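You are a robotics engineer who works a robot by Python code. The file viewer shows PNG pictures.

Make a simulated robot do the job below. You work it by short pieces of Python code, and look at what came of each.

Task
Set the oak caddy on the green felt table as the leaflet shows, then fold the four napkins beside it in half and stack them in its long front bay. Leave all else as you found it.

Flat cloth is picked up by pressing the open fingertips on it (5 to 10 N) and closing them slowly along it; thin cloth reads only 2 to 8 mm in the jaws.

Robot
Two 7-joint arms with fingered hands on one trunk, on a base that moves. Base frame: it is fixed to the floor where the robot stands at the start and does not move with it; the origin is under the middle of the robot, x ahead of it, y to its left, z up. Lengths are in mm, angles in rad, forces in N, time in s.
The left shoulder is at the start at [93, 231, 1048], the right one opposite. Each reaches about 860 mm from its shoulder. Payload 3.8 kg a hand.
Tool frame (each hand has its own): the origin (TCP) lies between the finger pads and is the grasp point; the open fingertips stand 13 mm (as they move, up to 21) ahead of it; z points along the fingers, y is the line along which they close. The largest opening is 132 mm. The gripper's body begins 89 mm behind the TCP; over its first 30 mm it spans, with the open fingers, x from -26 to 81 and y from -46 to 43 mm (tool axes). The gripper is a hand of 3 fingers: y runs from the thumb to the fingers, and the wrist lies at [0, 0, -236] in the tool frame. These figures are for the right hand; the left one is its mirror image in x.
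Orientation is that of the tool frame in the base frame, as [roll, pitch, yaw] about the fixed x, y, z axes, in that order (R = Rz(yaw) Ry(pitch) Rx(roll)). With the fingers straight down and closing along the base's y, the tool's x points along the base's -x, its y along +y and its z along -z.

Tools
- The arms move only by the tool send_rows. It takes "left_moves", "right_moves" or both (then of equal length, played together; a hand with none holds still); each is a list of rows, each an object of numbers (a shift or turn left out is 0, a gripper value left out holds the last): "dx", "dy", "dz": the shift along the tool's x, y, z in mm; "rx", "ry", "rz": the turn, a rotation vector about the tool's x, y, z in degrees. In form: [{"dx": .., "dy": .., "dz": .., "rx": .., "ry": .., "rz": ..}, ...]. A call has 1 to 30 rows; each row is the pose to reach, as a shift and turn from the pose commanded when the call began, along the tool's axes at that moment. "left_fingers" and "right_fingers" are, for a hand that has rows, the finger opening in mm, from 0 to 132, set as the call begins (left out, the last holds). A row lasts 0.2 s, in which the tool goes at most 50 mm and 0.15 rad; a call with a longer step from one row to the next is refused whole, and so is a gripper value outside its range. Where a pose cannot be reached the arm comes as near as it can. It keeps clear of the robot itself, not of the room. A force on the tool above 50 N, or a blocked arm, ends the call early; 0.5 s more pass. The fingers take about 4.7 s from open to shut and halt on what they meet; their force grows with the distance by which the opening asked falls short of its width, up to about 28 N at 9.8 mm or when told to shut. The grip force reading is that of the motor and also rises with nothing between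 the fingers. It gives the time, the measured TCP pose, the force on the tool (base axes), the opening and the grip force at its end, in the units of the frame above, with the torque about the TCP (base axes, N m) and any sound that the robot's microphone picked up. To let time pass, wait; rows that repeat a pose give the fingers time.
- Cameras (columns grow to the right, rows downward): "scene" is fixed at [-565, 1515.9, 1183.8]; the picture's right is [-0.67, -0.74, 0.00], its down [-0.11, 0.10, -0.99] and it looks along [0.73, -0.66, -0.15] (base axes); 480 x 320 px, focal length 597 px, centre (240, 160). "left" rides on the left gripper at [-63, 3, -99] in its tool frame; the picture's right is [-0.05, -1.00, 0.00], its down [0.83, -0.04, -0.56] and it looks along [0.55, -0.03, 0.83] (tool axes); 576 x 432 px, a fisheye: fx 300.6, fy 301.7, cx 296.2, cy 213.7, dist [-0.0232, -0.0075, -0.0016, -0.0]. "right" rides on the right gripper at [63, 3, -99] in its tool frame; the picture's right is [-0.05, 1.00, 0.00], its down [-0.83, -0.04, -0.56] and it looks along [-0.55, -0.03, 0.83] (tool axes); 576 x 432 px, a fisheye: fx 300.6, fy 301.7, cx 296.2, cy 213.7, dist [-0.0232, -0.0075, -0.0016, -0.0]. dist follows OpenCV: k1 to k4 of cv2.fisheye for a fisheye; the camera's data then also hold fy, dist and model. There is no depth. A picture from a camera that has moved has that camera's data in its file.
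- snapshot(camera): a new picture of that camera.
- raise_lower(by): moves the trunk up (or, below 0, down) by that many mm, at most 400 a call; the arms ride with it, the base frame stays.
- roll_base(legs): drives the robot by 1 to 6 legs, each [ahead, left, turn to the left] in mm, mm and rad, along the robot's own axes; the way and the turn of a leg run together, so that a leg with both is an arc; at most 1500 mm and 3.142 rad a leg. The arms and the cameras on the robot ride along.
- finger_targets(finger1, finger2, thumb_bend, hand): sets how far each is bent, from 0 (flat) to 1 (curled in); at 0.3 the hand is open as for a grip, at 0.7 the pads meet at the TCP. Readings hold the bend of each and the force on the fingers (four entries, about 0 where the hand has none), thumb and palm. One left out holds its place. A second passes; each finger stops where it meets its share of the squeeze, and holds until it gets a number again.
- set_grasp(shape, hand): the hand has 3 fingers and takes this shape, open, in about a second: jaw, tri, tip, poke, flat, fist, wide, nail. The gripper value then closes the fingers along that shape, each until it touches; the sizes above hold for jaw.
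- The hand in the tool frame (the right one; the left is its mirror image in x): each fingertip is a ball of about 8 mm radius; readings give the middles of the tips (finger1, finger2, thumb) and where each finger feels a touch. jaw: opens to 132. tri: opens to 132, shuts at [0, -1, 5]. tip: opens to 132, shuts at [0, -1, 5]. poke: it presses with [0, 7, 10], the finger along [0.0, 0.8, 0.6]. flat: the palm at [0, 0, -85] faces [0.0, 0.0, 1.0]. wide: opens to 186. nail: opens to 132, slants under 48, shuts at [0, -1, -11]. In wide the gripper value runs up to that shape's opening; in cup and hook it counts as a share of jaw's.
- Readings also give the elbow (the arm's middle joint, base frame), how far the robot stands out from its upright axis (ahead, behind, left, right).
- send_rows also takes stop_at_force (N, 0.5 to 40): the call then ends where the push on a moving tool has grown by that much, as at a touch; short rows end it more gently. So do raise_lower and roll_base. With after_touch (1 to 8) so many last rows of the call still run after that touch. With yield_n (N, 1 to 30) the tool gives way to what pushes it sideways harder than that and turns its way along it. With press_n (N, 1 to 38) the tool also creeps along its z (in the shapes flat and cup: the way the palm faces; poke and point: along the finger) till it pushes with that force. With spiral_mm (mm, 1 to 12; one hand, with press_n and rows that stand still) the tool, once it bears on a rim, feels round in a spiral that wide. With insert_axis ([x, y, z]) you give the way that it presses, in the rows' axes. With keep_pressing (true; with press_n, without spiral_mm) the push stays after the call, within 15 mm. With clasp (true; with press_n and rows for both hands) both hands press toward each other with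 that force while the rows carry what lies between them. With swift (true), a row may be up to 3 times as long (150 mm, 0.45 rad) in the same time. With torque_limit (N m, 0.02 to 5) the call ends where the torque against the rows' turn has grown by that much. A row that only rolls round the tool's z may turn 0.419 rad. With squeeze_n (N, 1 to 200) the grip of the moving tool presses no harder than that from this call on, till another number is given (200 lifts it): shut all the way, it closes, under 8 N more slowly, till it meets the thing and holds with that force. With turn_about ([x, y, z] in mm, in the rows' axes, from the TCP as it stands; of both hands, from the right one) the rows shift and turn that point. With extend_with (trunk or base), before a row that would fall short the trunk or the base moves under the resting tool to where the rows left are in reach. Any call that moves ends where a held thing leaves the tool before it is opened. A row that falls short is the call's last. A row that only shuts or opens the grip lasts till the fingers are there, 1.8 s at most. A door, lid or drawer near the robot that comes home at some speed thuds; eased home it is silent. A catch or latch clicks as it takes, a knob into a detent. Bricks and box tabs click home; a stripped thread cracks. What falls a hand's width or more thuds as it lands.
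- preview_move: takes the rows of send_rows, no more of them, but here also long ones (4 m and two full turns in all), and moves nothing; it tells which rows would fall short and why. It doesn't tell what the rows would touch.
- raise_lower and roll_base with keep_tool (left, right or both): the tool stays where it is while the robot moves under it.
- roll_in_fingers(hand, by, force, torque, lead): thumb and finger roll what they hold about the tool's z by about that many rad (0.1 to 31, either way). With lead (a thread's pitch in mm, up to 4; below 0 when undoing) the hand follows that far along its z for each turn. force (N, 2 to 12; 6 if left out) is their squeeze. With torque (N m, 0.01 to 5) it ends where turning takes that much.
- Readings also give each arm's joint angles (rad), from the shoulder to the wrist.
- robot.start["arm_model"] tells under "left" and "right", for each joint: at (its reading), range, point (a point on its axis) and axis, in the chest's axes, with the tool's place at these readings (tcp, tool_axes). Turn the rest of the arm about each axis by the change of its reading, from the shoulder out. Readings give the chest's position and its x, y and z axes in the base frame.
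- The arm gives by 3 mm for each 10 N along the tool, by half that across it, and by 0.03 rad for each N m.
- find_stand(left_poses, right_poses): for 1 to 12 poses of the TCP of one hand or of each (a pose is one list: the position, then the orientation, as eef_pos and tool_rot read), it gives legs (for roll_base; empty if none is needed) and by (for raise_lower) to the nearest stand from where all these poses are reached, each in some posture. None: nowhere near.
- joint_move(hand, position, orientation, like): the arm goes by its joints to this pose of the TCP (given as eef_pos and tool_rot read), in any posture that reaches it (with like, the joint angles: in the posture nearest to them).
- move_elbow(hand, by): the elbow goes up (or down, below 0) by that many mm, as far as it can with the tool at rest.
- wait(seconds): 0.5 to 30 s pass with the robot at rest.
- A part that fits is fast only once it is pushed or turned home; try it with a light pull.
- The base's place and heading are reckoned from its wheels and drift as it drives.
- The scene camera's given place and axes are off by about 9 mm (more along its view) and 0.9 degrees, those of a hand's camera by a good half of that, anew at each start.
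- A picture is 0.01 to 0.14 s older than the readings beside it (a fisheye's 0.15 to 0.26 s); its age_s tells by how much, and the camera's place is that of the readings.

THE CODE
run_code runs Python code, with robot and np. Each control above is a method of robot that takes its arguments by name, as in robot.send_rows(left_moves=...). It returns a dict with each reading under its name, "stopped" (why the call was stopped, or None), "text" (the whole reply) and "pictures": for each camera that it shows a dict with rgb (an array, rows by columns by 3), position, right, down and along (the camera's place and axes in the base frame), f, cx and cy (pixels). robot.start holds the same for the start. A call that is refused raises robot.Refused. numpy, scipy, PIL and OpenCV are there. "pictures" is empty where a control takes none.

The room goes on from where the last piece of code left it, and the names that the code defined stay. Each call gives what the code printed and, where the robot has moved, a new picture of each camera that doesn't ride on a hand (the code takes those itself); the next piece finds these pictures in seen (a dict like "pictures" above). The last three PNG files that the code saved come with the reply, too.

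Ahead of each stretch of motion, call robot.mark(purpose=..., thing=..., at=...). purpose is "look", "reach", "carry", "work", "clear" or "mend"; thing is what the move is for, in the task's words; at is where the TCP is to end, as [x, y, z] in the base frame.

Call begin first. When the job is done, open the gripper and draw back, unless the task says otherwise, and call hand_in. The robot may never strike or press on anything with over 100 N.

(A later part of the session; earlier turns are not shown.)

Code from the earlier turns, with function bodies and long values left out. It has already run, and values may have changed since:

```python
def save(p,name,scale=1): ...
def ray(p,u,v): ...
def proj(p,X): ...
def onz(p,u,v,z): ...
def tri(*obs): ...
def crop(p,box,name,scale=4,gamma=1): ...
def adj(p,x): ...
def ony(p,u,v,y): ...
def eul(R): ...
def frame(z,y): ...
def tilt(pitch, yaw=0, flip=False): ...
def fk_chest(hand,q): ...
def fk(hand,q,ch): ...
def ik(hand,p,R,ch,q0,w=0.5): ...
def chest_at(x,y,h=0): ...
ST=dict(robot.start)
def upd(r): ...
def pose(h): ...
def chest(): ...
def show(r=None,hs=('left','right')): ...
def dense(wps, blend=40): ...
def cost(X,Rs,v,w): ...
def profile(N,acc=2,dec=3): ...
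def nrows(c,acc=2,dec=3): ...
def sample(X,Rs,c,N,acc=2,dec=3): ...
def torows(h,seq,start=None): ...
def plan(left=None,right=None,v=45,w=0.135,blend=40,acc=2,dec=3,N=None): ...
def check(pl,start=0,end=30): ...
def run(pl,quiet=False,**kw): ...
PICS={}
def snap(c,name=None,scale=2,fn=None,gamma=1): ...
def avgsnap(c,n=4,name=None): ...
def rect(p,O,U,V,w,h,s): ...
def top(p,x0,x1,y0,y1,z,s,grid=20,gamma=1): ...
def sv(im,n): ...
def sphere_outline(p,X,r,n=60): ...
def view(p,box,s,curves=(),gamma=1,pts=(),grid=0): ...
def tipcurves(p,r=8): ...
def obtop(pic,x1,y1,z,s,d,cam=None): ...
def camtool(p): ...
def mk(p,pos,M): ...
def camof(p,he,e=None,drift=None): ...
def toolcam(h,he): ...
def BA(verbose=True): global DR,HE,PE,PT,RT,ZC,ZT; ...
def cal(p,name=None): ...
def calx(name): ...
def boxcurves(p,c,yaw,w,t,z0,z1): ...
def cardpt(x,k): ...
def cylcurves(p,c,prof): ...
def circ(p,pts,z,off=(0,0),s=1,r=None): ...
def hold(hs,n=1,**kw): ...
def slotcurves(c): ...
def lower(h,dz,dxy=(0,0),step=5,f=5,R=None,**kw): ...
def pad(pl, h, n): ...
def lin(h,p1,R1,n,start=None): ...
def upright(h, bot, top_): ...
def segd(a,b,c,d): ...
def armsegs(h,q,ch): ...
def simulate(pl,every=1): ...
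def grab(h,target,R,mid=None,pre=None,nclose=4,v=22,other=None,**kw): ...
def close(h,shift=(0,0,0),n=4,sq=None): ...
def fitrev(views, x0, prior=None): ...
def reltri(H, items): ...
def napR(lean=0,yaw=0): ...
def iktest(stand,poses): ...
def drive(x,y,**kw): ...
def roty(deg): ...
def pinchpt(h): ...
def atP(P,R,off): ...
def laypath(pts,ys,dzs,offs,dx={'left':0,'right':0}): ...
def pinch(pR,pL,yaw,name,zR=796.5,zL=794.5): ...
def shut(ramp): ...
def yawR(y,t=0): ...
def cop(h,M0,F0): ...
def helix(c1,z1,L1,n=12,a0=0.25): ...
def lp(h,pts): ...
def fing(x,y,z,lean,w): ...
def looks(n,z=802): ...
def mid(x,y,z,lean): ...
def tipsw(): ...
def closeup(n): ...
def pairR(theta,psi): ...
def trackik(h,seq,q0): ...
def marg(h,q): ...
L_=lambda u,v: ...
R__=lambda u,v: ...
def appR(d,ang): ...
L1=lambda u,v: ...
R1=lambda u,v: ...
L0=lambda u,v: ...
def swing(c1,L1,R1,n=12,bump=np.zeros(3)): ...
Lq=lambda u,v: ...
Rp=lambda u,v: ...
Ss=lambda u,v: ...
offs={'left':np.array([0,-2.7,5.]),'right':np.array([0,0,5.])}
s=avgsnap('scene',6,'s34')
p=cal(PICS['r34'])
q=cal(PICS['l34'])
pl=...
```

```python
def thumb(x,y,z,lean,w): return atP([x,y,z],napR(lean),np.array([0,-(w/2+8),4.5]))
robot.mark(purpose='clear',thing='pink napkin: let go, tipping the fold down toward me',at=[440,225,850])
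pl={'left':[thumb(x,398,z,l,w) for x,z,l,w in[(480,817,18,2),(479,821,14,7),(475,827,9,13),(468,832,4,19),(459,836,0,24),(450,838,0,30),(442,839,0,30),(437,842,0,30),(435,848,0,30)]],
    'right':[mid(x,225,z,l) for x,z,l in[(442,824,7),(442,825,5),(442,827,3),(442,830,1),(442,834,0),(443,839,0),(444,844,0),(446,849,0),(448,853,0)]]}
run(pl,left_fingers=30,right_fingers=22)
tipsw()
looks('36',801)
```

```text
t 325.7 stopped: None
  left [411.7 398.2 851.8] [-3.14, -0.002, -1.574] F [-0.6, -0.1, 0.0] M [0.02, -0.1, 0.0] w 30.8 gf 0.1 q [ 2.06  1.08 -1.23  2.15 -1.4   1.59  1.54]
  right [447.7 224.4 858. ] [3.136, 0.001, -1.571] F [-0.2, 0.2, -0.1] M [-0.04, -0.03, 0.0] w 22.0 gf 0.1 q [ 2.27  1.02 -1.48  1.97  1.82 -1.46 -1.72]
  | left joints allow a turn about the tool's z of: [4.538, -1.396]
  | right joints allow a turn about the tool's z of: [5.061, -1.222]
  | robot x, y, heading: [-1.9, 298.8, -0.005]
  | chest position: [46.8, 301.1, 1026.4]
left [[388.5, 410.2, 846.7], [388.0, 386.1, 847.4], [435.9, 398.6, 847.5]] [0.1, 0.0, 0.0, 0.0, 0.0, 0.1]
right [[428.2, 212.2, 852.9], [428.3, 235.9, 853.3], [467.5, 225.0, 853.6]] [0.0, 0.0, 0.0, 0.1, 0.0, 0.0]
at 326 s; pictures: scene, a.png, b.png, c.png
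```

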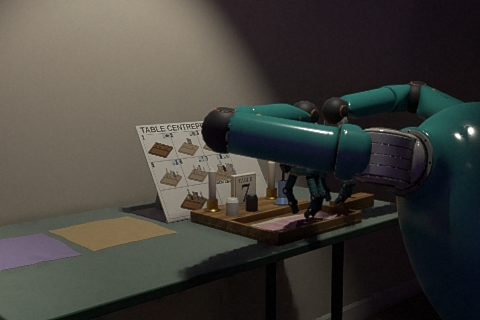

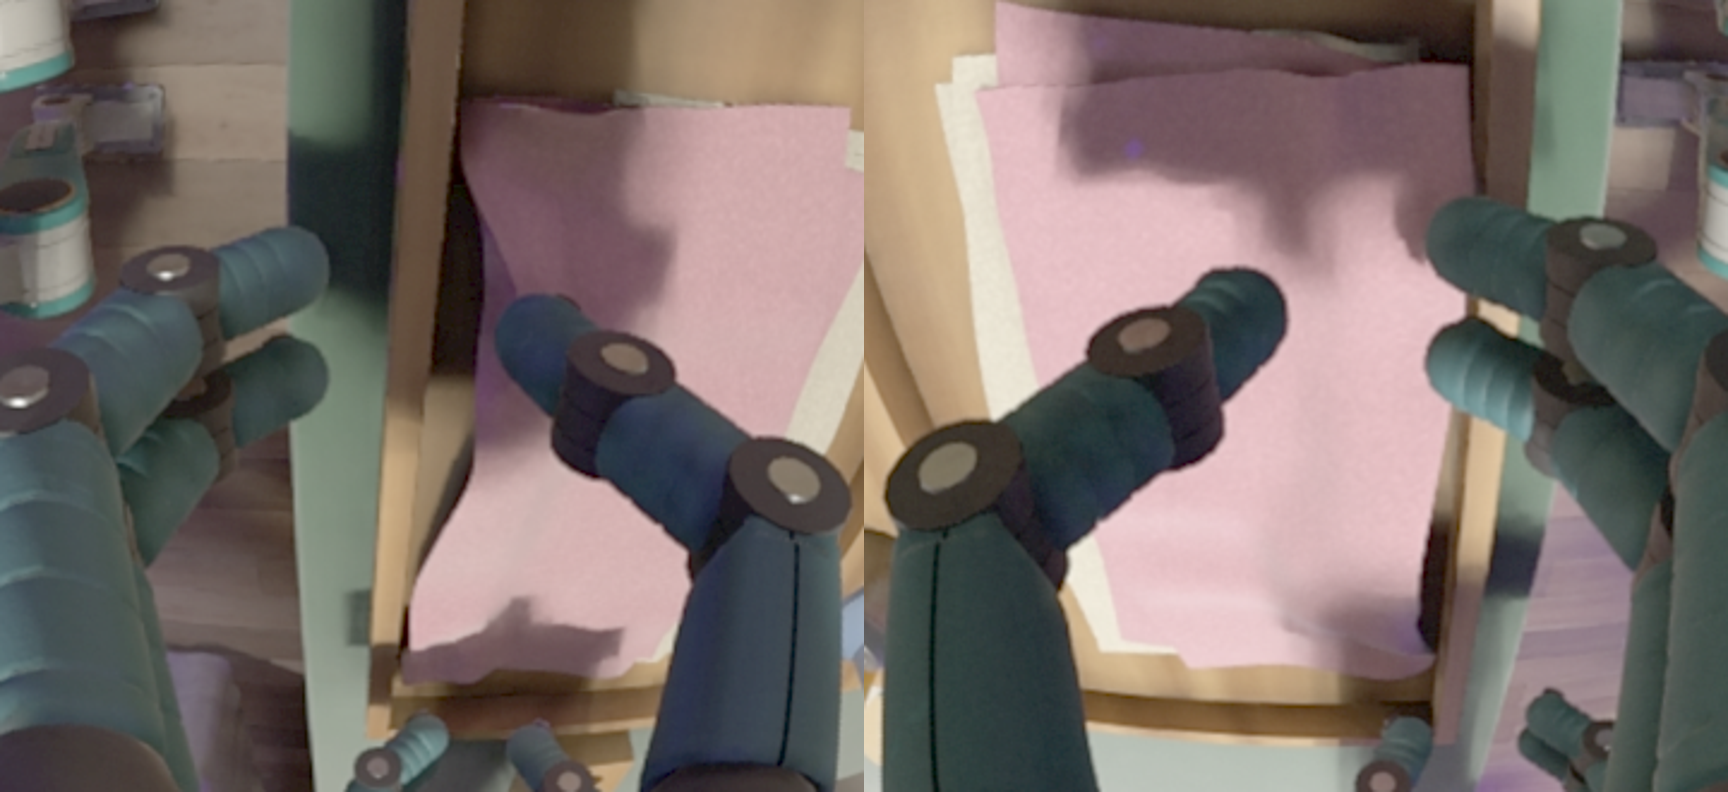

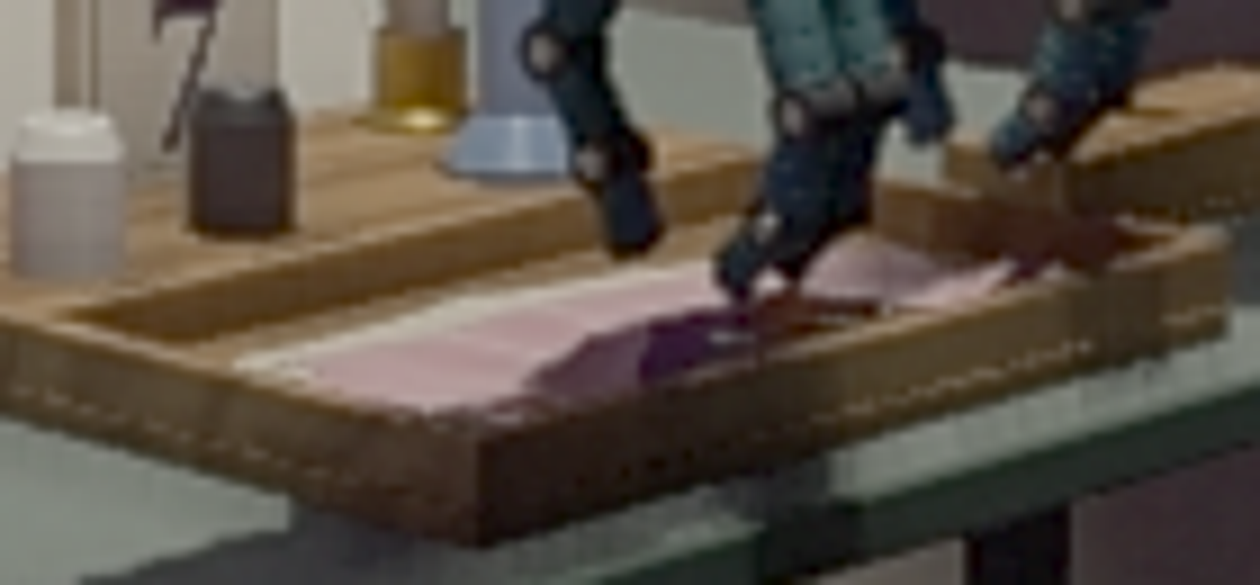

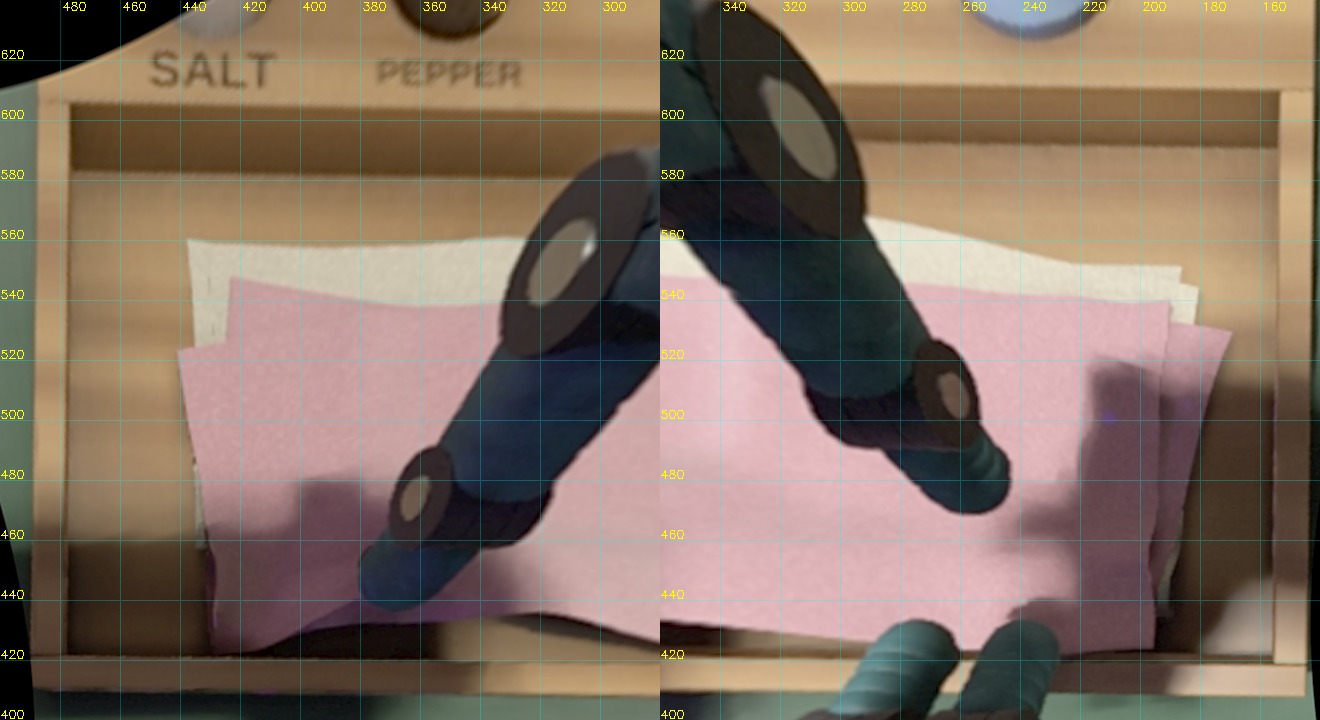

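```python
bx,by,_=ST['robot x, y, heading']
robot.mark(purpose='reach',thing='tan napkin, both ends of its midline',at=[810,618,794])
run(plan(right=[([470,by-101,905],napR(0))],left=[([470,by+101,903],napR(0))],v=18),left_fingers=52,right_fingers=52)
q=avgsnap('left',4,'l37');p=avgsnap('right',4,'r37')
sv(np.hstack([top(cal(q),400,680,280,500,801,3,grid=20,gamma=0.7),top(cal(p),400,680,140,360,801,3,grid=20,gamma=0.7)]),'a.png')
drive(185,716)
q=avgsnap('left',4,'l38');p=avgsnap('right',4,'r38')
sv(np.hstack([q['rgb'],p['rgb']]),'b.png')
sv(np.hstack([top(cal(q),650,970,700,900,780.5,3,grid=20,gamma=0.8),top(cal(p),650,970,540,740,780.5,3,grid=20,gamma=0.8)]),'c.png')
```

```text
t 327.6 stopped: None
  left [469.4 400.  903.5] [-3.14, -0.002, -1.574] F [-0.5, 0.2, 0.2] M [-0.03, -0.1, 0.0] w 52.1 gf 0.0 q [ 2.13  1.05 -1.19  1.89 -1.34  1.7   1.35]
  right [470.1 198.1 905.3] [-3.142, -0.002, -1.571] F [-0.2, -0.1, -0.1] M [0.02, -0.04, 0.0] w 50.8 gf 0.1 q [ 2.32  1.08 -1.45  1.88  1.89 -1.54 -1.85]
  | left joints allow a turn about the tool's z of: [4.363, -1.745]
  | right joints allow a turn about the tool's z of: [5.061, -1.222]
  | robot x, y, heading: [-1.9, 298.8, -0.005]
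  | chest position: [46.6, 301.2, 1027.5]
t 331.9 stopped: None
  left [655.6 817.9 903.5] [-3.138, -0.002, -1.58] F [-0.6, -0.1, 0.3] M [0.02, -0.1, 0.0] w 52.1 gf 0.1 q [ 2.13  1.05 -1.19  1.89 -1.34  1.7   1.35]
  right [654.8 615.7 905.1] [-3.14, -0.003, -1.576] F [-0.4, 0.0, -0.1] M [0.01, -0.06, 0.0] w 50.8 gf 0.1 q [ 2.32  1.08 -1.45  1.89  1.89 -1.54 -1.85]
  | robot x, y, heading: [179.7, 720.2, -0.012]
  | chest position: [232.2, 721.5, 1027.3]
at 332 s; pictures: scene, a.png, b.png, c.png
```

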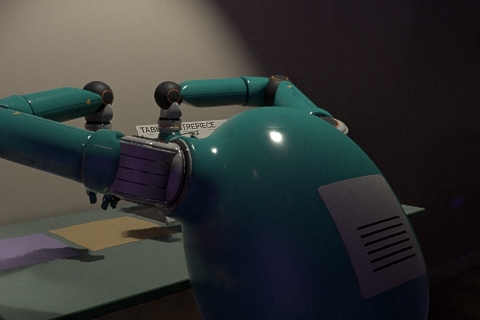

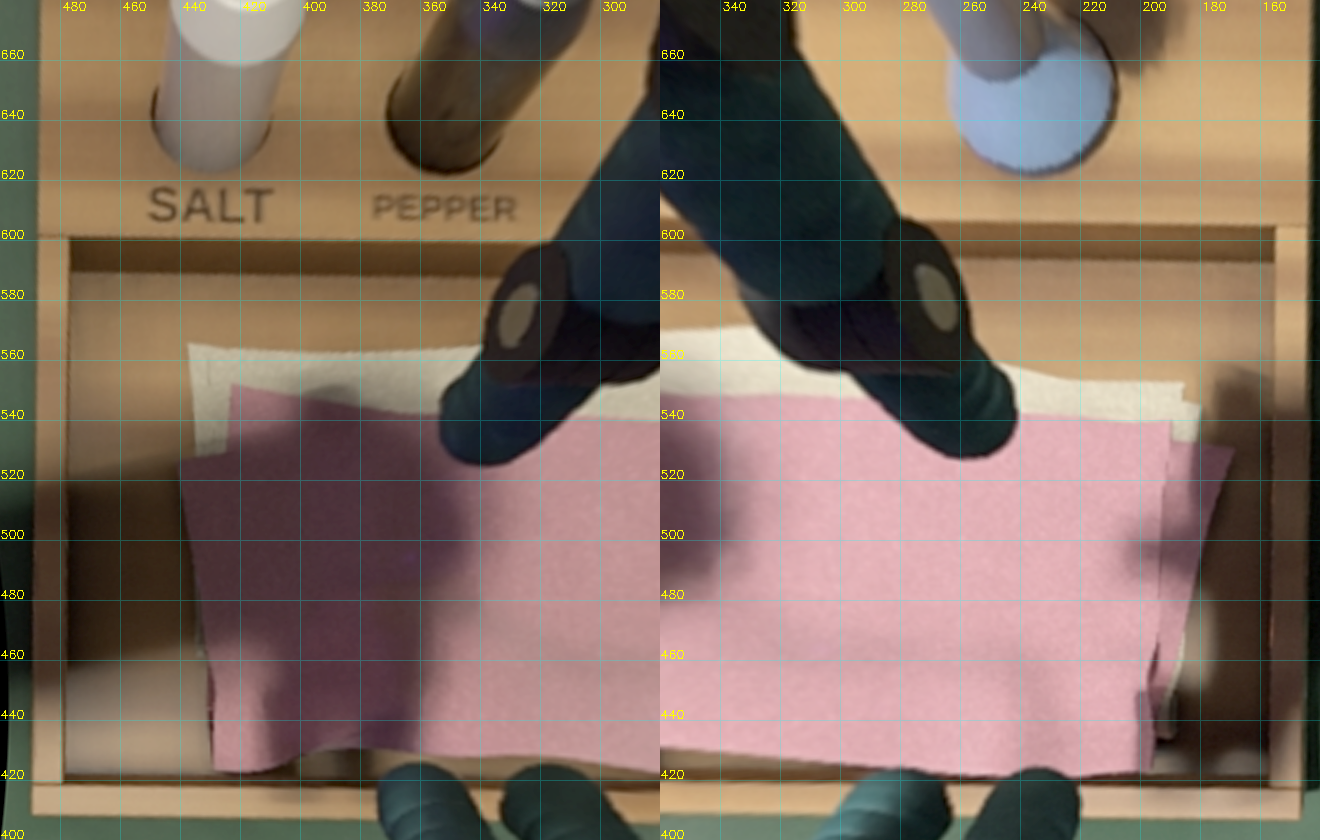

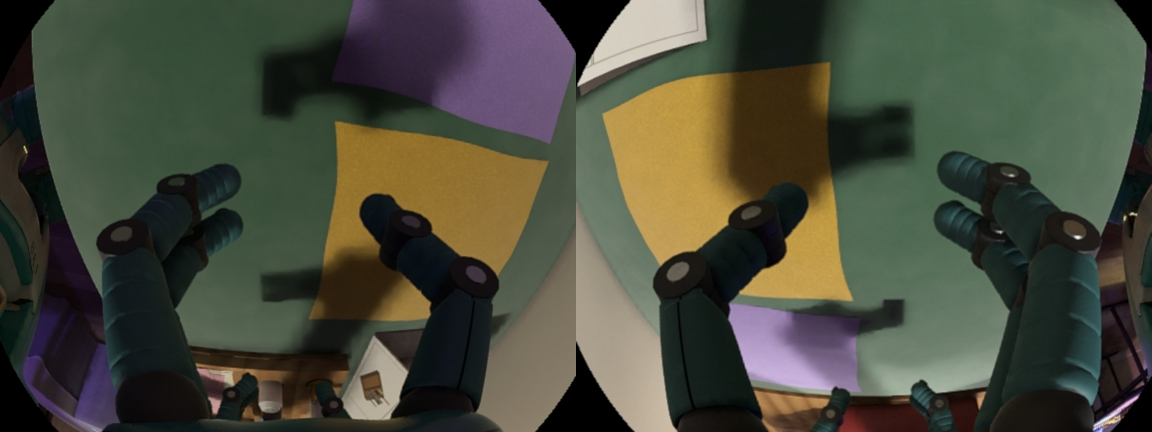

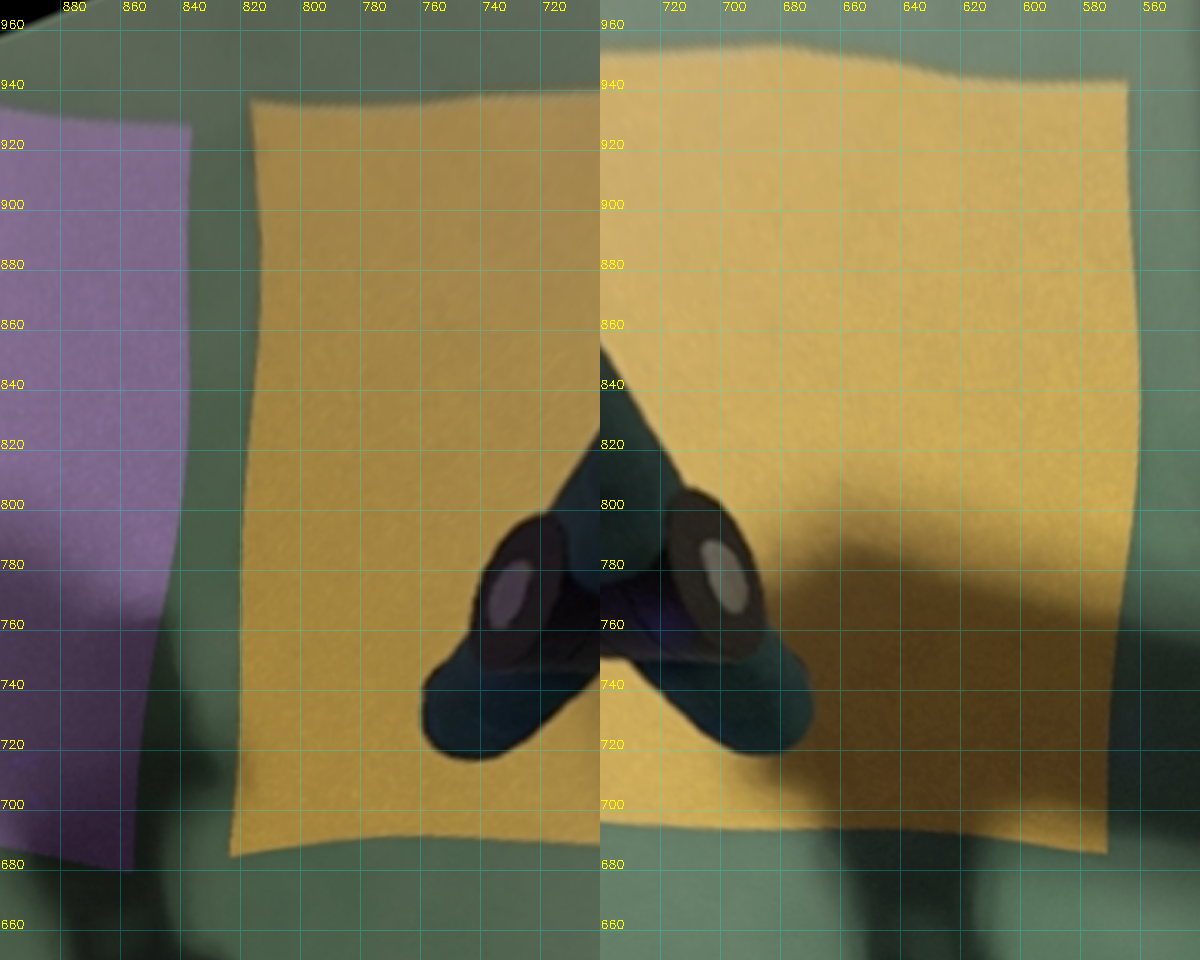

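```python
q=cal(PICS['l38']);p=cal(PICS['r38'])
sv(view(PICS['l38'],(300,300,480,432),6,gamma=0.7),'a.png');sv(view(PICS['r38'],(0,0,180,130),6,gamma=0.9),'b.png')
print('corner R',onz(p,130,40,780).round(),'corner L',onz(q,374,335,780).round())
```

```text
corner R [785. 534. 780.] corner L [777. 534. 780.]
at 332 s; pictures: a.png, b.png
```

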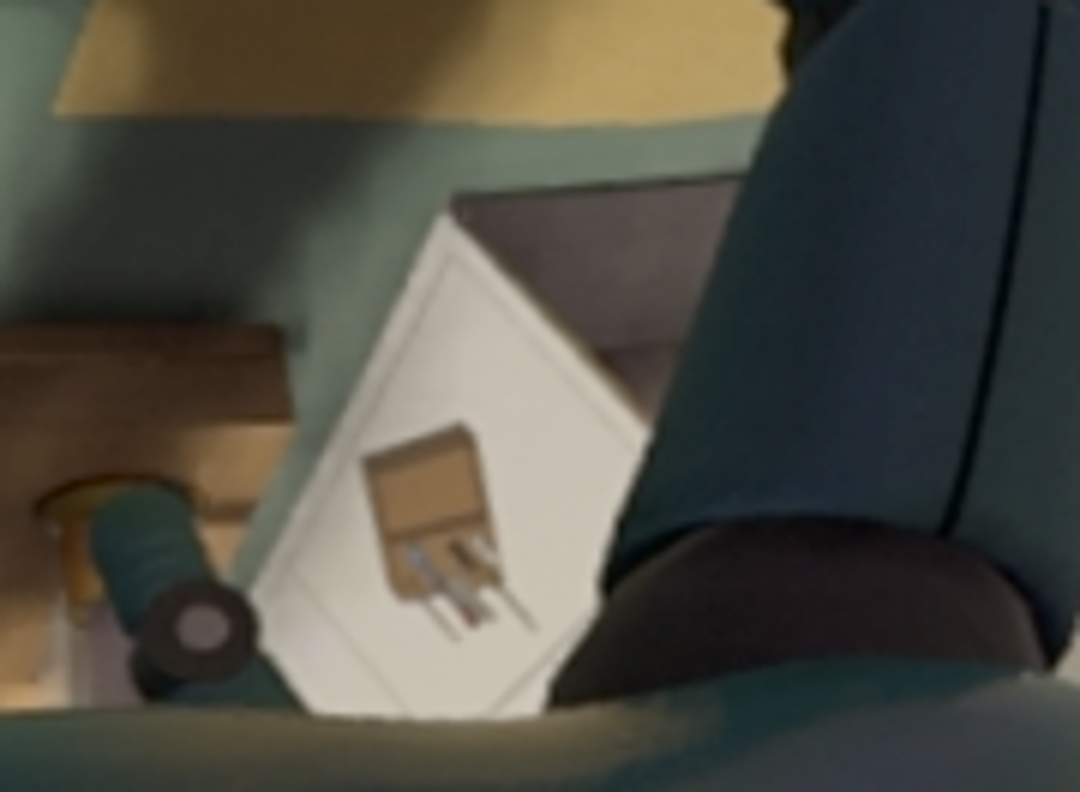

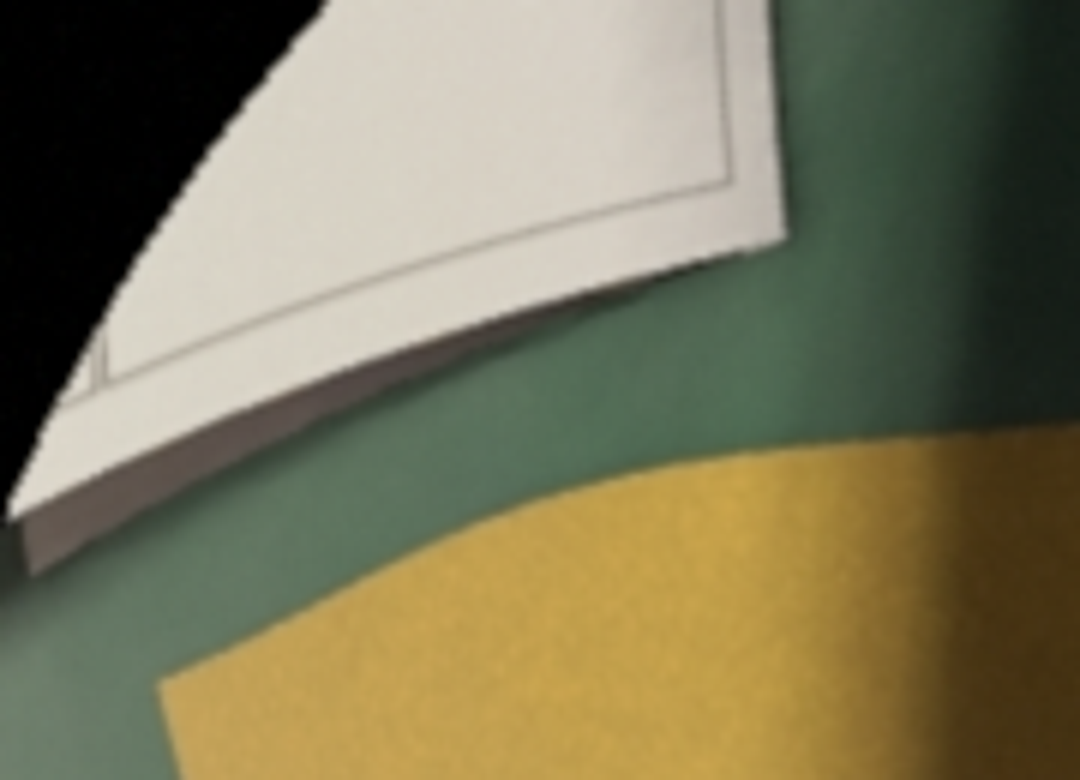

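```python
for u,v in((786,240),(400,345),(10,520)): print('R',ony(p,u/6,v/6,532).round())
for u,v in((447,213),(560,335),(650,435)): print('L',ony(q,300+u/6,300+v/6,532).round())
s=camof(avgsnap('scene',3,'s38'),HE['scene'],None,DR)
for u,v in((167.5,222),(135.5,125.5)): print('S',ony(s,u,v,555).round())
# the right hand's camera housing seen from the left camera earlier, and in the scene picture
sv(view(PICS['s38'],(130,70,230,230),6,gamma=0.5),'a.png')
sv(view(PICS['s32'],(180,90,260,160),12,gamma=0.5),'b.png')
sv(view(PICS['l29'],(230,330,380,432),7,gamma=0.6),'c.png')
```

```text
R [800. 532. 753.]
R [822. 532. 820.]
R [853. 532. 869.]
L [778. 532. 780.]
L [799. 532. 816.]
L [816. 532. 846.]
S [786. 555. 783.]
S [ 938.  555. 1047.]
at 332 s; pictures: a.png, b.png, c.png
```

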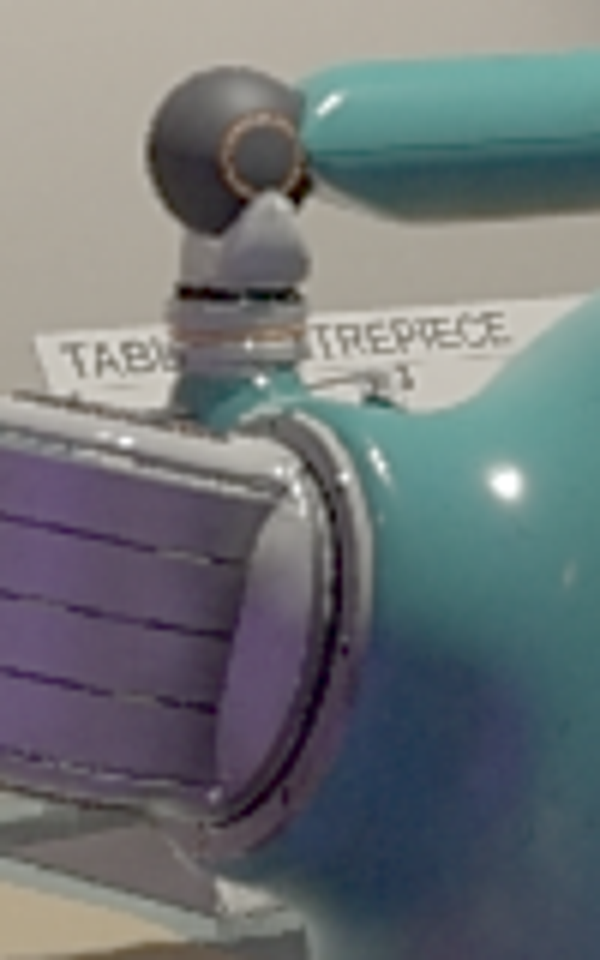

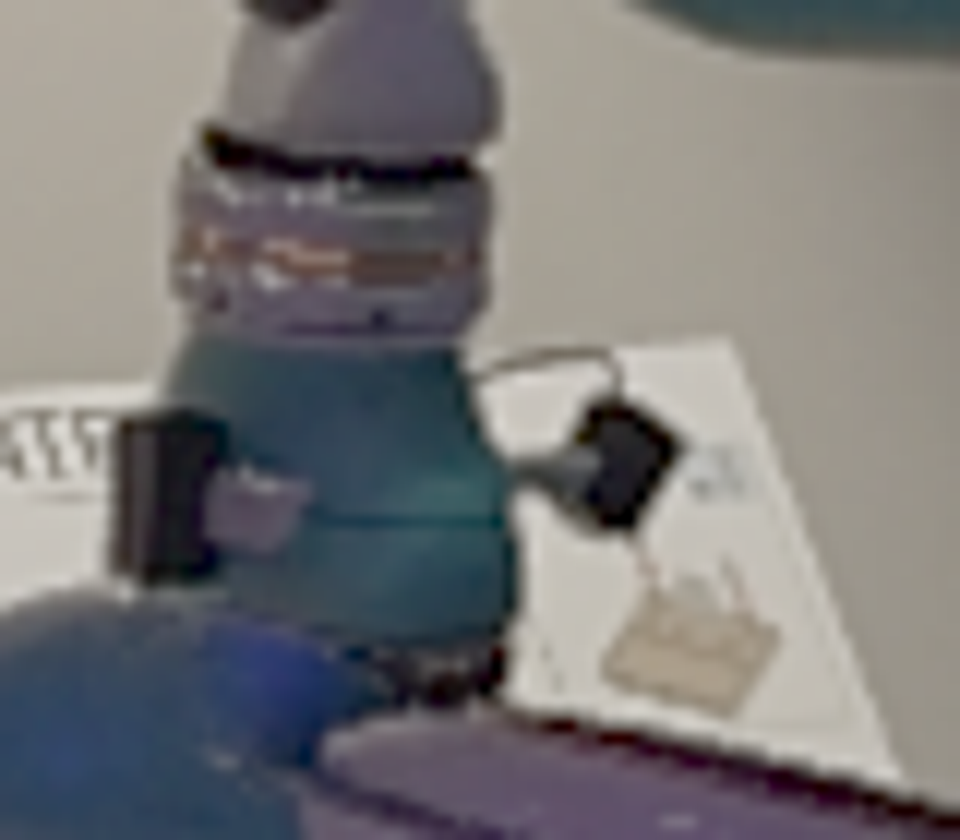

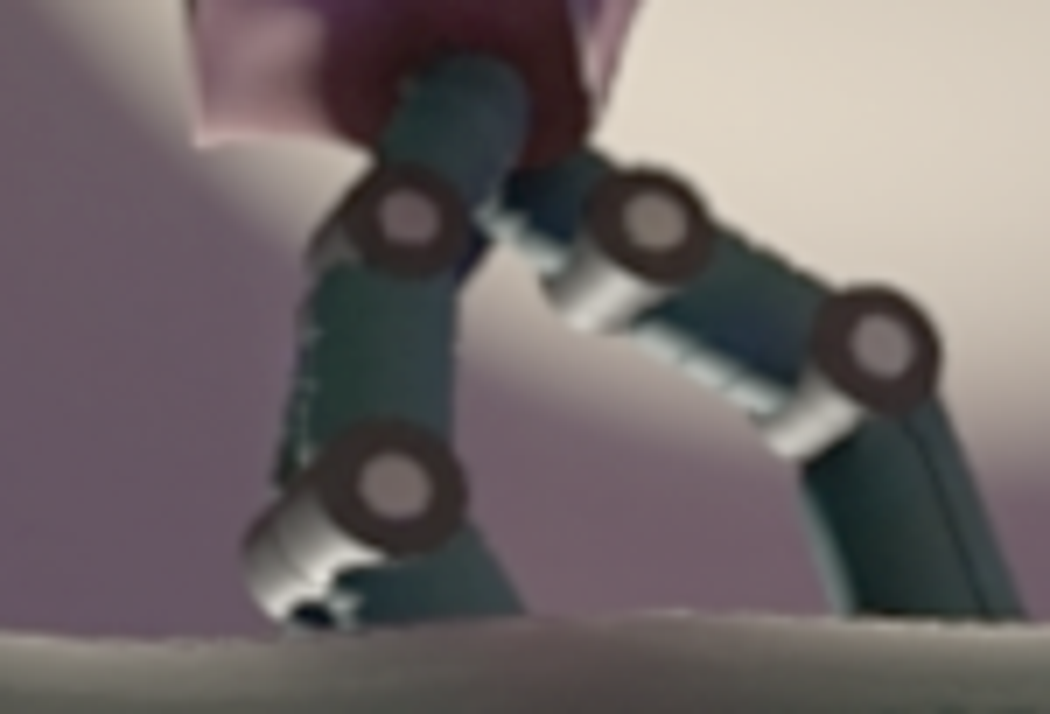

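```python
Rn=roty(0.8)@napR(0,-1.2)
robot.mark(purpose='reach',thing='tan napkin, both ends of its midline',at=[813.5,587,794])
pl=plan(right=[([809,588,838],Rn),([813.5,587,797],Rn)],left=[([807,793,836],Rn),([812,792,795],Rn)],v=26,blend=25,dec=4)
simulate(pl,3)
r=check(pl)
assert 'every row' in r['text']
run(pl)
F0={h:np.array(ST[h+'_wrist_force']) for h in('left','right')};M0={h:np.array(ST[h+'_moment']) for h in('left','right')}
robot.mark(purpose='work',thing='tan napkin: pinch up its midline',at=[813.5,587,794])
hold(['left','right'],4,press_n=5.5)
for h in('left','right'): cop(h,M0[h],F0[h])
q=avgsnap('left',4,'l39');p=avgsnap('right',4,'r39')
sv(np.hstack([q['rgb'],p['rgb']]),'a.png')
sv(np.hstack([top(cal(q),660,960,700,860,780.5,3.2,grid=20,gamma=0.7),top(cal(p),660,960,520,680,780.5,3.2,grid=20,gamma=0.7)]),'b.png')
```

```text
0 gap 202  l [663. 817. 900.] e0 elb[ 567. 1097. 1093.] q[ 2.1  1.  -1.2  1.9 -1.4  1.7  1.3] r [663. 614. 902.] e0 elb[ 546.  340. 1138.] q[ 2.3  1.1 -1.5  1.9  1.9 -1.5 -1.9]
3 gap 203  l [725. 806. 873.] e0 elb[ 583. 1067. 1077.] q[ 2.1  0.9 -1.2  1.6 -1.4  1.7  1.2] r [725. 603. 874.] e0 elb[ 560.  355. 1117.] q[ 2.3  1.  -1.5  1.6  1.8 -1.5 -2.1]
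6 gap 205  l [794. 795. 841.] e0 elb[ 599. 1018. 1059.] q[ 2.1  0.8 -1.3  1.2 -1.5  1.6  0.9] r [795. 590. 843.] e0 elb[ 579.  387. 1092.] q[ 2.2  0.9 -1.5  1.3  1.8 -1.5 -2.3]
9 gap 205  l [811. 792. 800.] e0 elb[ 602. 1003. 1038.] q[ 2.   0.7 -1.3  1.1 -1.5  1.6  0.9] r [813. 587. 802.] e0 elb[ 586.  399. 1069.] q[ 2.1  0.8 -1.5  1.2  1.8 -1.5 -2.3]
10 gap 205  l [812. 792. 795.] e0 elb[ 603. 1002. 1035.] q[ 2.   0.7 -1.3  1.1 -1.5  1.6  0.9] r [814. 587. 797.] e0 elb[ 587.  399. 1066.] q[ 2.1  0.8 -1.5  1.2  1.8 -1.5 -2.3]
rows 11 preview: every row is in reach
left fingertips at the last pose, as now bent (base frame): [[778.0, 805.0, 790.0], [778.0, 781.0, 790.0], [847.0, 791.0, 790.0]]
right fingertips at the last pose, as now bent (base frame): [[780.0, 576.0, 792.0], [780.0, 600.0, 792.0], [849.0, 586.0, 792.0]]
t 334.4 stopped: None
  left [812.1 792.3 794.7] [3.128, 0.002, -1.588] F [-0.8, 0.0, 0.5] M [0.0, -0.13, 0.0] w 52.1 gf 0.1 q [ 2.02  0.69 -1.31  1.12 -1.55  1.57  0.86]
  right [813.7 587.4 796.8] [3.127, -0.003, -1.592] F [-0.5, 0.1, 0.0] M [-0.01, -0.08, 0.0] w 51.0 gf 0.0 q [ 2.1   0.82 -1.51  1.17  1.75 -1.46 -2.33]
  | left joints allow a turn about the tool's z of: [3.84, -2.094]
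  | right joints allow a turn about the tool's z of: [5.411, -0.524]
  | robot x, y, heading: [179.9, 720.4, -0.012]
  | chest position: [232.6, 721.7, 1027.5]
t 335.7 stopped: None
  left [811.9 792.5 791.5] [3.129, 0.002, -1.588] F [-0.3, 0.4, 6.0] M [0.05, 0.1, 0.0] w 52.4 gf 0.1 q [ 2.02  0.69 -1.31  1.11 -1.55  1.57  0.86]
  right [813.5 587.1 794.5] [3.127, -0.001, -1.592] F [0.1, -0.4, 5.2] M [-0.05, 0.03, 0.01] w 51.7 gf 0.0 q [ 2.1   0.82 -1.51  1.17  1.75 -1.46 -2.34]
  | left joints allow a turn about the tool's z of: [3.84, -2.094]
  | right joints allow a turn about the tool's z of: [5.411, -0.524]
  | robot x, y, heading: [179.9, 720.4, -0.012]
  | chest position: [231.9, 721.7, 1027.5]
  tips [[-12.5, 33.5, 5.0], [12.6, 34.4, 4.8], [-0.1, -34.8, 4.0]] [0.1, 0.0, 0.0, 0.0, 0.5, 0.0]
  tips [[11.0, 33.3, 5.2], [-12.4, 35.4, 5.3], [-0.2, -35.4, 4.7]] [0.1, 0.1, 0.0, 0.1, 1.5, 0.0]
left N 5.5 cop x -7 y 43  thumb share -0.13 tips [[-12.5, 33.5, 5.0], [12.6, 34.4, 4.8], [-0.1, -34.8, 4.0]] ff [0.1, 0.0, 0.0, 0.0, 0.5, 0.0] bend [0.54, 0.54, 0.54]
right N 5.2 cop x 7 y 22  thumb share 0.17 tips [[11.0, 33.3, 5.2], [-12.4, 35.4, 5.3], [-0.2, -35.4, 4.7]] ff [0.1, 0.1, 0.0, 0.1, 1.5, 0.0] bend [0.55, 0.54, 0.54]
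at 336 s; pictures: scene, a.png, b.png
```

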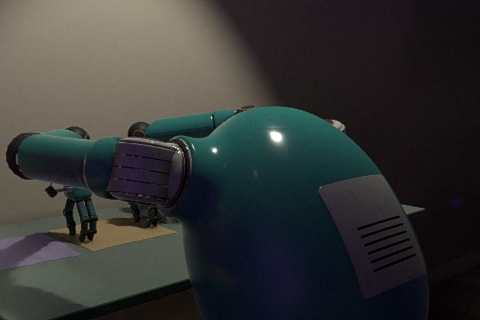

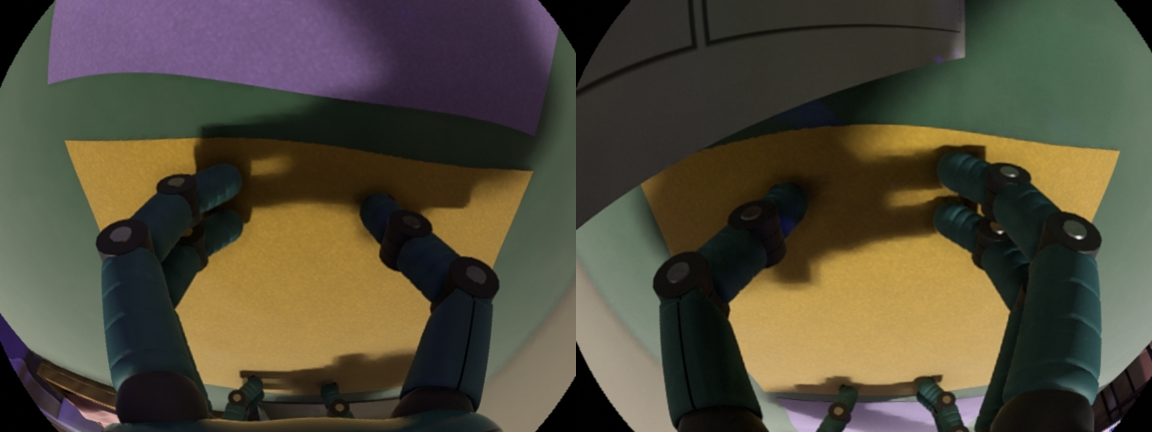

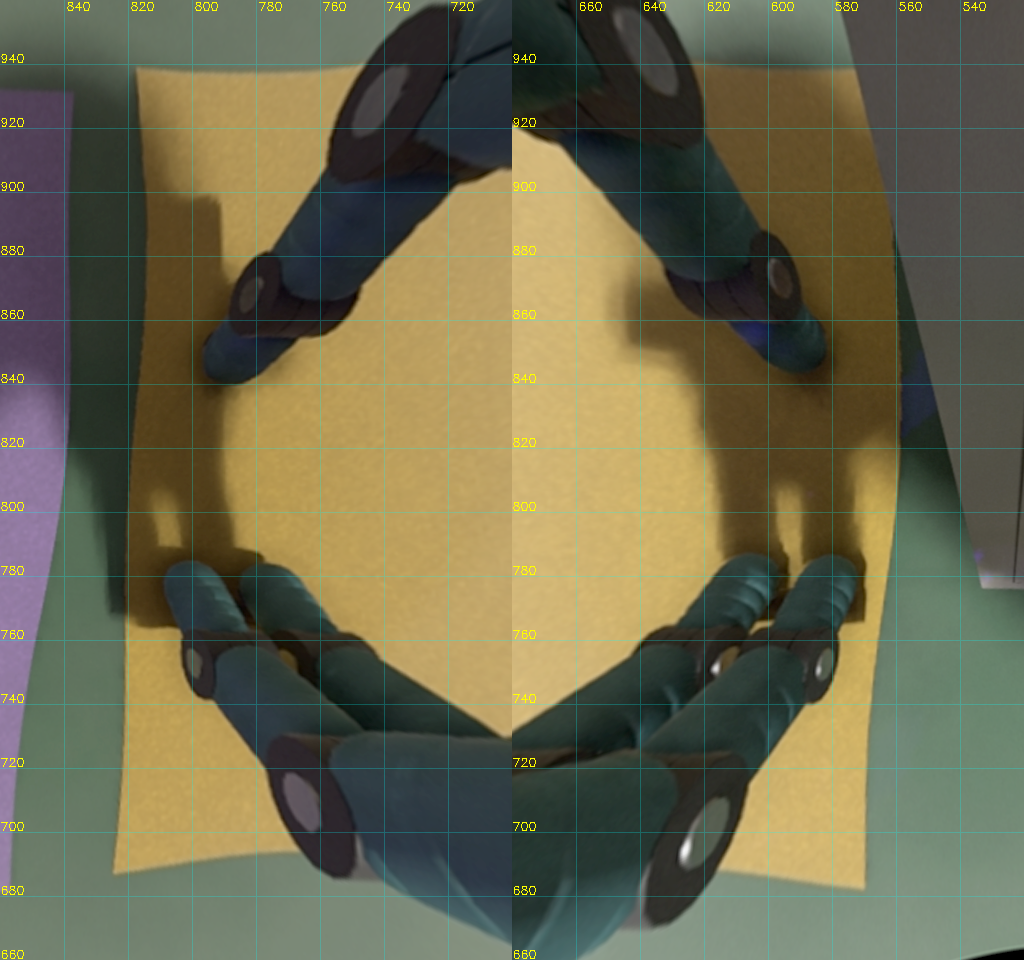

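```python
pl={h:[(pose(h)[0],roty(a)@pose(h)[1])]*2 for h,a in(('left',0.55),('right',0.15))}
run(pl,press_n=6,quiet=True)
M0['left']=np.array([0.01,-0.11,0]);M0['right']=np.array([-0.02,-0.07,0])
for h in('left','right'): cop(h,M0[h],F0[h])
hold(['left','right'],6,press_n=6,left_fingers=24,right_fingers=24,squeeze_n=22)
for h in('left','right'): cop(h,M0[h],F0[h])
q=avgsnap('left',5,'l40');p=avgsnap('right',5,'r40')
sv(np.hstack([q['rgb'],p['rgb']]),'a.png')
sv(np.hstack([view(q,(190,100,410,320),3.8,gamma=0.55),view(p,(180,90,400,310),3.8,gamma=0.55)]),'b.png')
```

```text
left N 6.9 cop x -2 y 5  thumb share 0.43 tips [[-12.9, 33.9, 6.1], [12.6, 34.4, 4.8], [-0.3, -33.7, 5.2]] ff [0.0, 0.0, 0.0, 0.0, 3.6, 0.1] bend [0.54, 0.54, 0.55]
right N 7.2 cop x -0 y 34  thumb share 0.01 tips [[11.0, 33.3, 5.2], [-12.4, 35.4, 5.3], [-0.2, -35.4, 4.7]] ff [0.0, 0.0, 0.0, 0.0, 0.6, 0.0] bend [0.55, 0.55, 0.54]
t 338.1 stopped: stopped in row 3 (left hand): the held thing left the tool; the commanded pose is now the measured one
  left [811.8 791.8 792.1] [3.121, 0.002, -1.588] F [-0.1, -0.3, 7.2] M [0.01, -0.07, 0.0] w 22.9 gf 0.1 q [ 2.02  0.68 -1.31  1.1  -1.55  1.57  0.85]
  right [813.5 587.3 792.4] [3.126, -0.002, -1.592] F [0.0, 0.8, 2.9] M [-0.02, -0.06, 0.0] w 12.8 gf 12.5 q [ 2.1   0.82 -1.51  1.17  1.74 -1.46 -2.34]
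  | left joints allow a turn about the tool's z of: [3.84, -2.094]
  | right joints allow a turn about the tool's z of: [5.411, -0.524]
  | robot x, y, heading: [179.8, 720.4, -0.012]
  | chest position: [231.9, 721.7, 1027.6]
  | stopped in row 3 (left hand): the held thing left the tool; the commanded pose is now the measured one
  tips [[-11.9, 20.7, 6.2], [12.5, 20.0, 5.1], [0.9, -19.3, 4.2]] [0.0, 0.0, 0.1, 0.0, 3.2, 0.0]
  tips [[12.1, 10.7, 3.3], [-11.2, 8.6, 2.5], [-0.6, -6.5, 0.6]] [0.0, 0.0, 0.1, 0.1, 0.0, 0.1]
left N 6.7 cop x -0 y 7  thumb share 0.34 tips [[-11.9, 20.7, 6.2], [12.5, 20.0, 5.1], [0.9, -19.3, 4.2]] ff [0.0, 0.0, 0.1, 0.0, 3.2, 0.0] bend [0.62, 0.62, 0.63]
right N 2.9 cop x 3 y 5  thumb share 0.26 tips [[12.1, 10.7, 3.3], [-11.2, 8.6, 2.5], [-0.6, -6.5, 0.6]] ff [0.0, 0.0, 0.1, 0.1, 0.0, 0.1] bend [0.7, 0.7, 0.68]
at 338 s; pictures: scene, a.png, b.png
```

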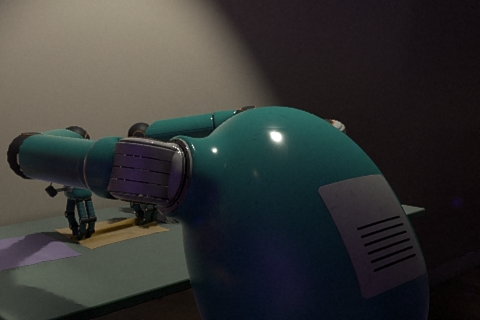

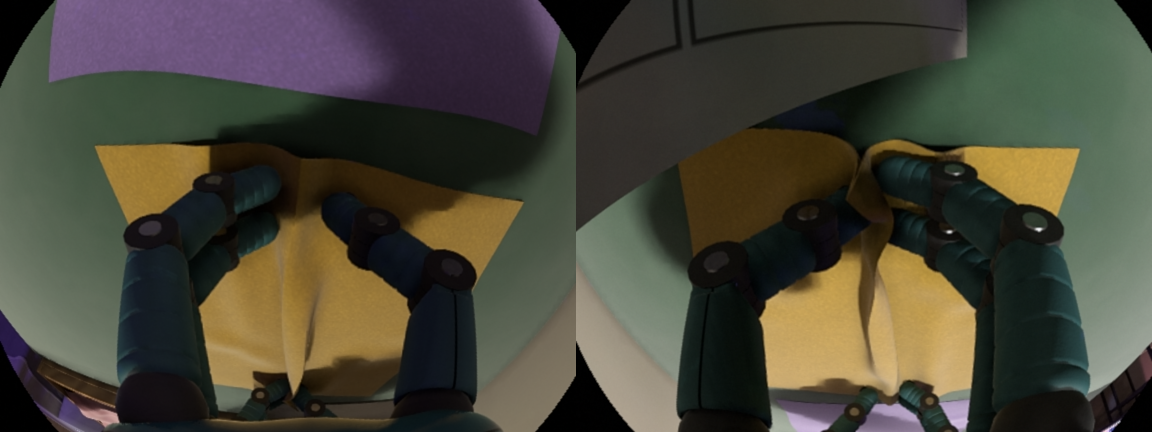

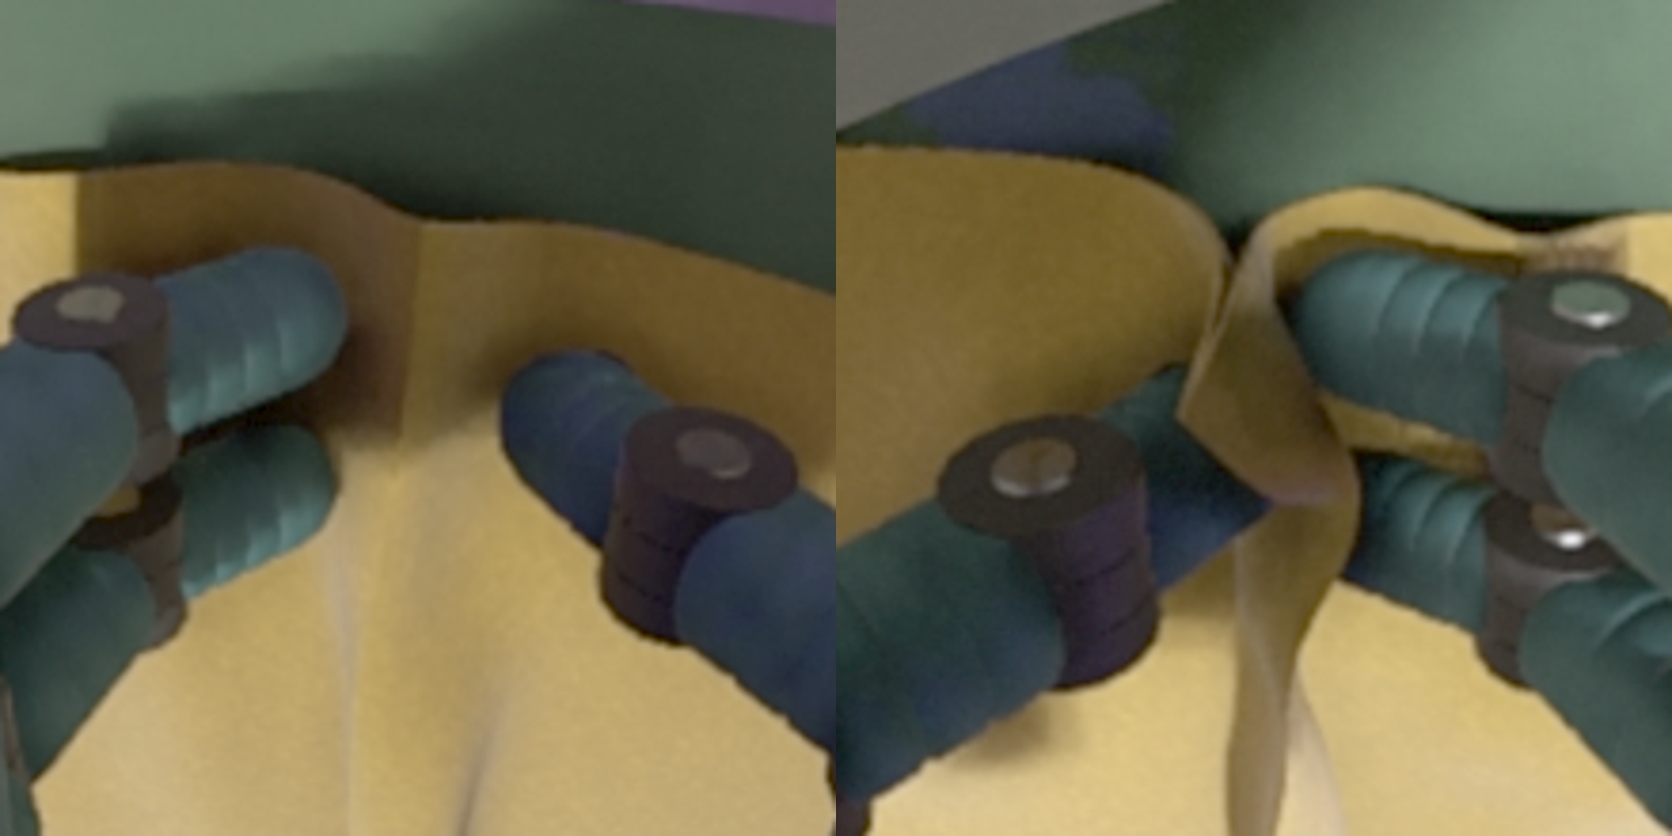

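```python
p0,R0=pose('left');pr0,Rr0=pose('right')
pl={'left':[(p0+[d,0,0],roty(-0.3)@R0) for d in(2.8,5.6,8.4,10.5,11,11,11)],'right':[(pr0,Rr0)]*7}
run(pl,press_n=5,left_fingers=0,right_fingers=0,squeeze_n=22)
for h in('left','right'): cop(h,M0[h],F0[h])
q=avgsnap('left',5,'l41');p=avgsnap('right',5,'r41')
sv(np.hstack([q['rgb'],p['rgb']]),'a.png')
sv(np.hstack([view(q,(190,100,410,320),3.8,gamma=0.55),view(p,(180,90,400,310),3.8,gamma=0.55)]),'b.png')
sv(np.hstack([view(q,(220,320,360,432),6,gamma=0.55),view(p,(240,320,380,432),6,gamma=0.55)]),'c.png')
```

```text
t 340.0 stopped: None
  left [821.5 791.5 792.5] [3.115, 0.004, -1.588] F [-1.9, 0.1, 4.2] M [-0.02, -0.08, -0.01] w 0.0 gf 22.2 q [ 2.03  0.65 -1.31  1.02 -1.55  1.58  0.81]
  right [813.5 587.7 793.2] [3.128, -0.002, -1.593] F [0.3, 0.1, 5.3] M [-0.02, 0.0, -0.01] w 7.7 gf 22.2 q [ 2.1   0.82 -1.51  1.17  1.74 -1.46 -2.34]
  | left joints allow a turn about the tool's z of: [3.665, -2.094]
  | right joints allow a turn about the tool's z of: [5.411, -0.524]
  | robot x, y, heading: [179.9, 720.4, -0.012]
  | chest position: [231.9, 721.7, 1027.5]
left N 3.7 cop x 9 y 4  thumb share 0.32 tips [[-12.3, 9.2, 6.2], [11.7, 8.2, 6.0], [0.2, -6.9, 3.3]] ff [0.1, 0.1, 0.0, 0.0, 0.0, 0.0] bend [0.69, 0.7, 0.7]
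right N 5.3 cop x 0 y 15  thumb share -0.41 tips [[11.8, 9.1, 3.1], [-12.4, 8.4, 3.6], [0.7, -6.5, 1.4]] ff [0.0, 0.0, 0.0, 0.1, 0.1, 0.0] bend [0.7, 0.7, 0.69]
at 340 s; pictures: scene, a.png, b.png, c.png
```

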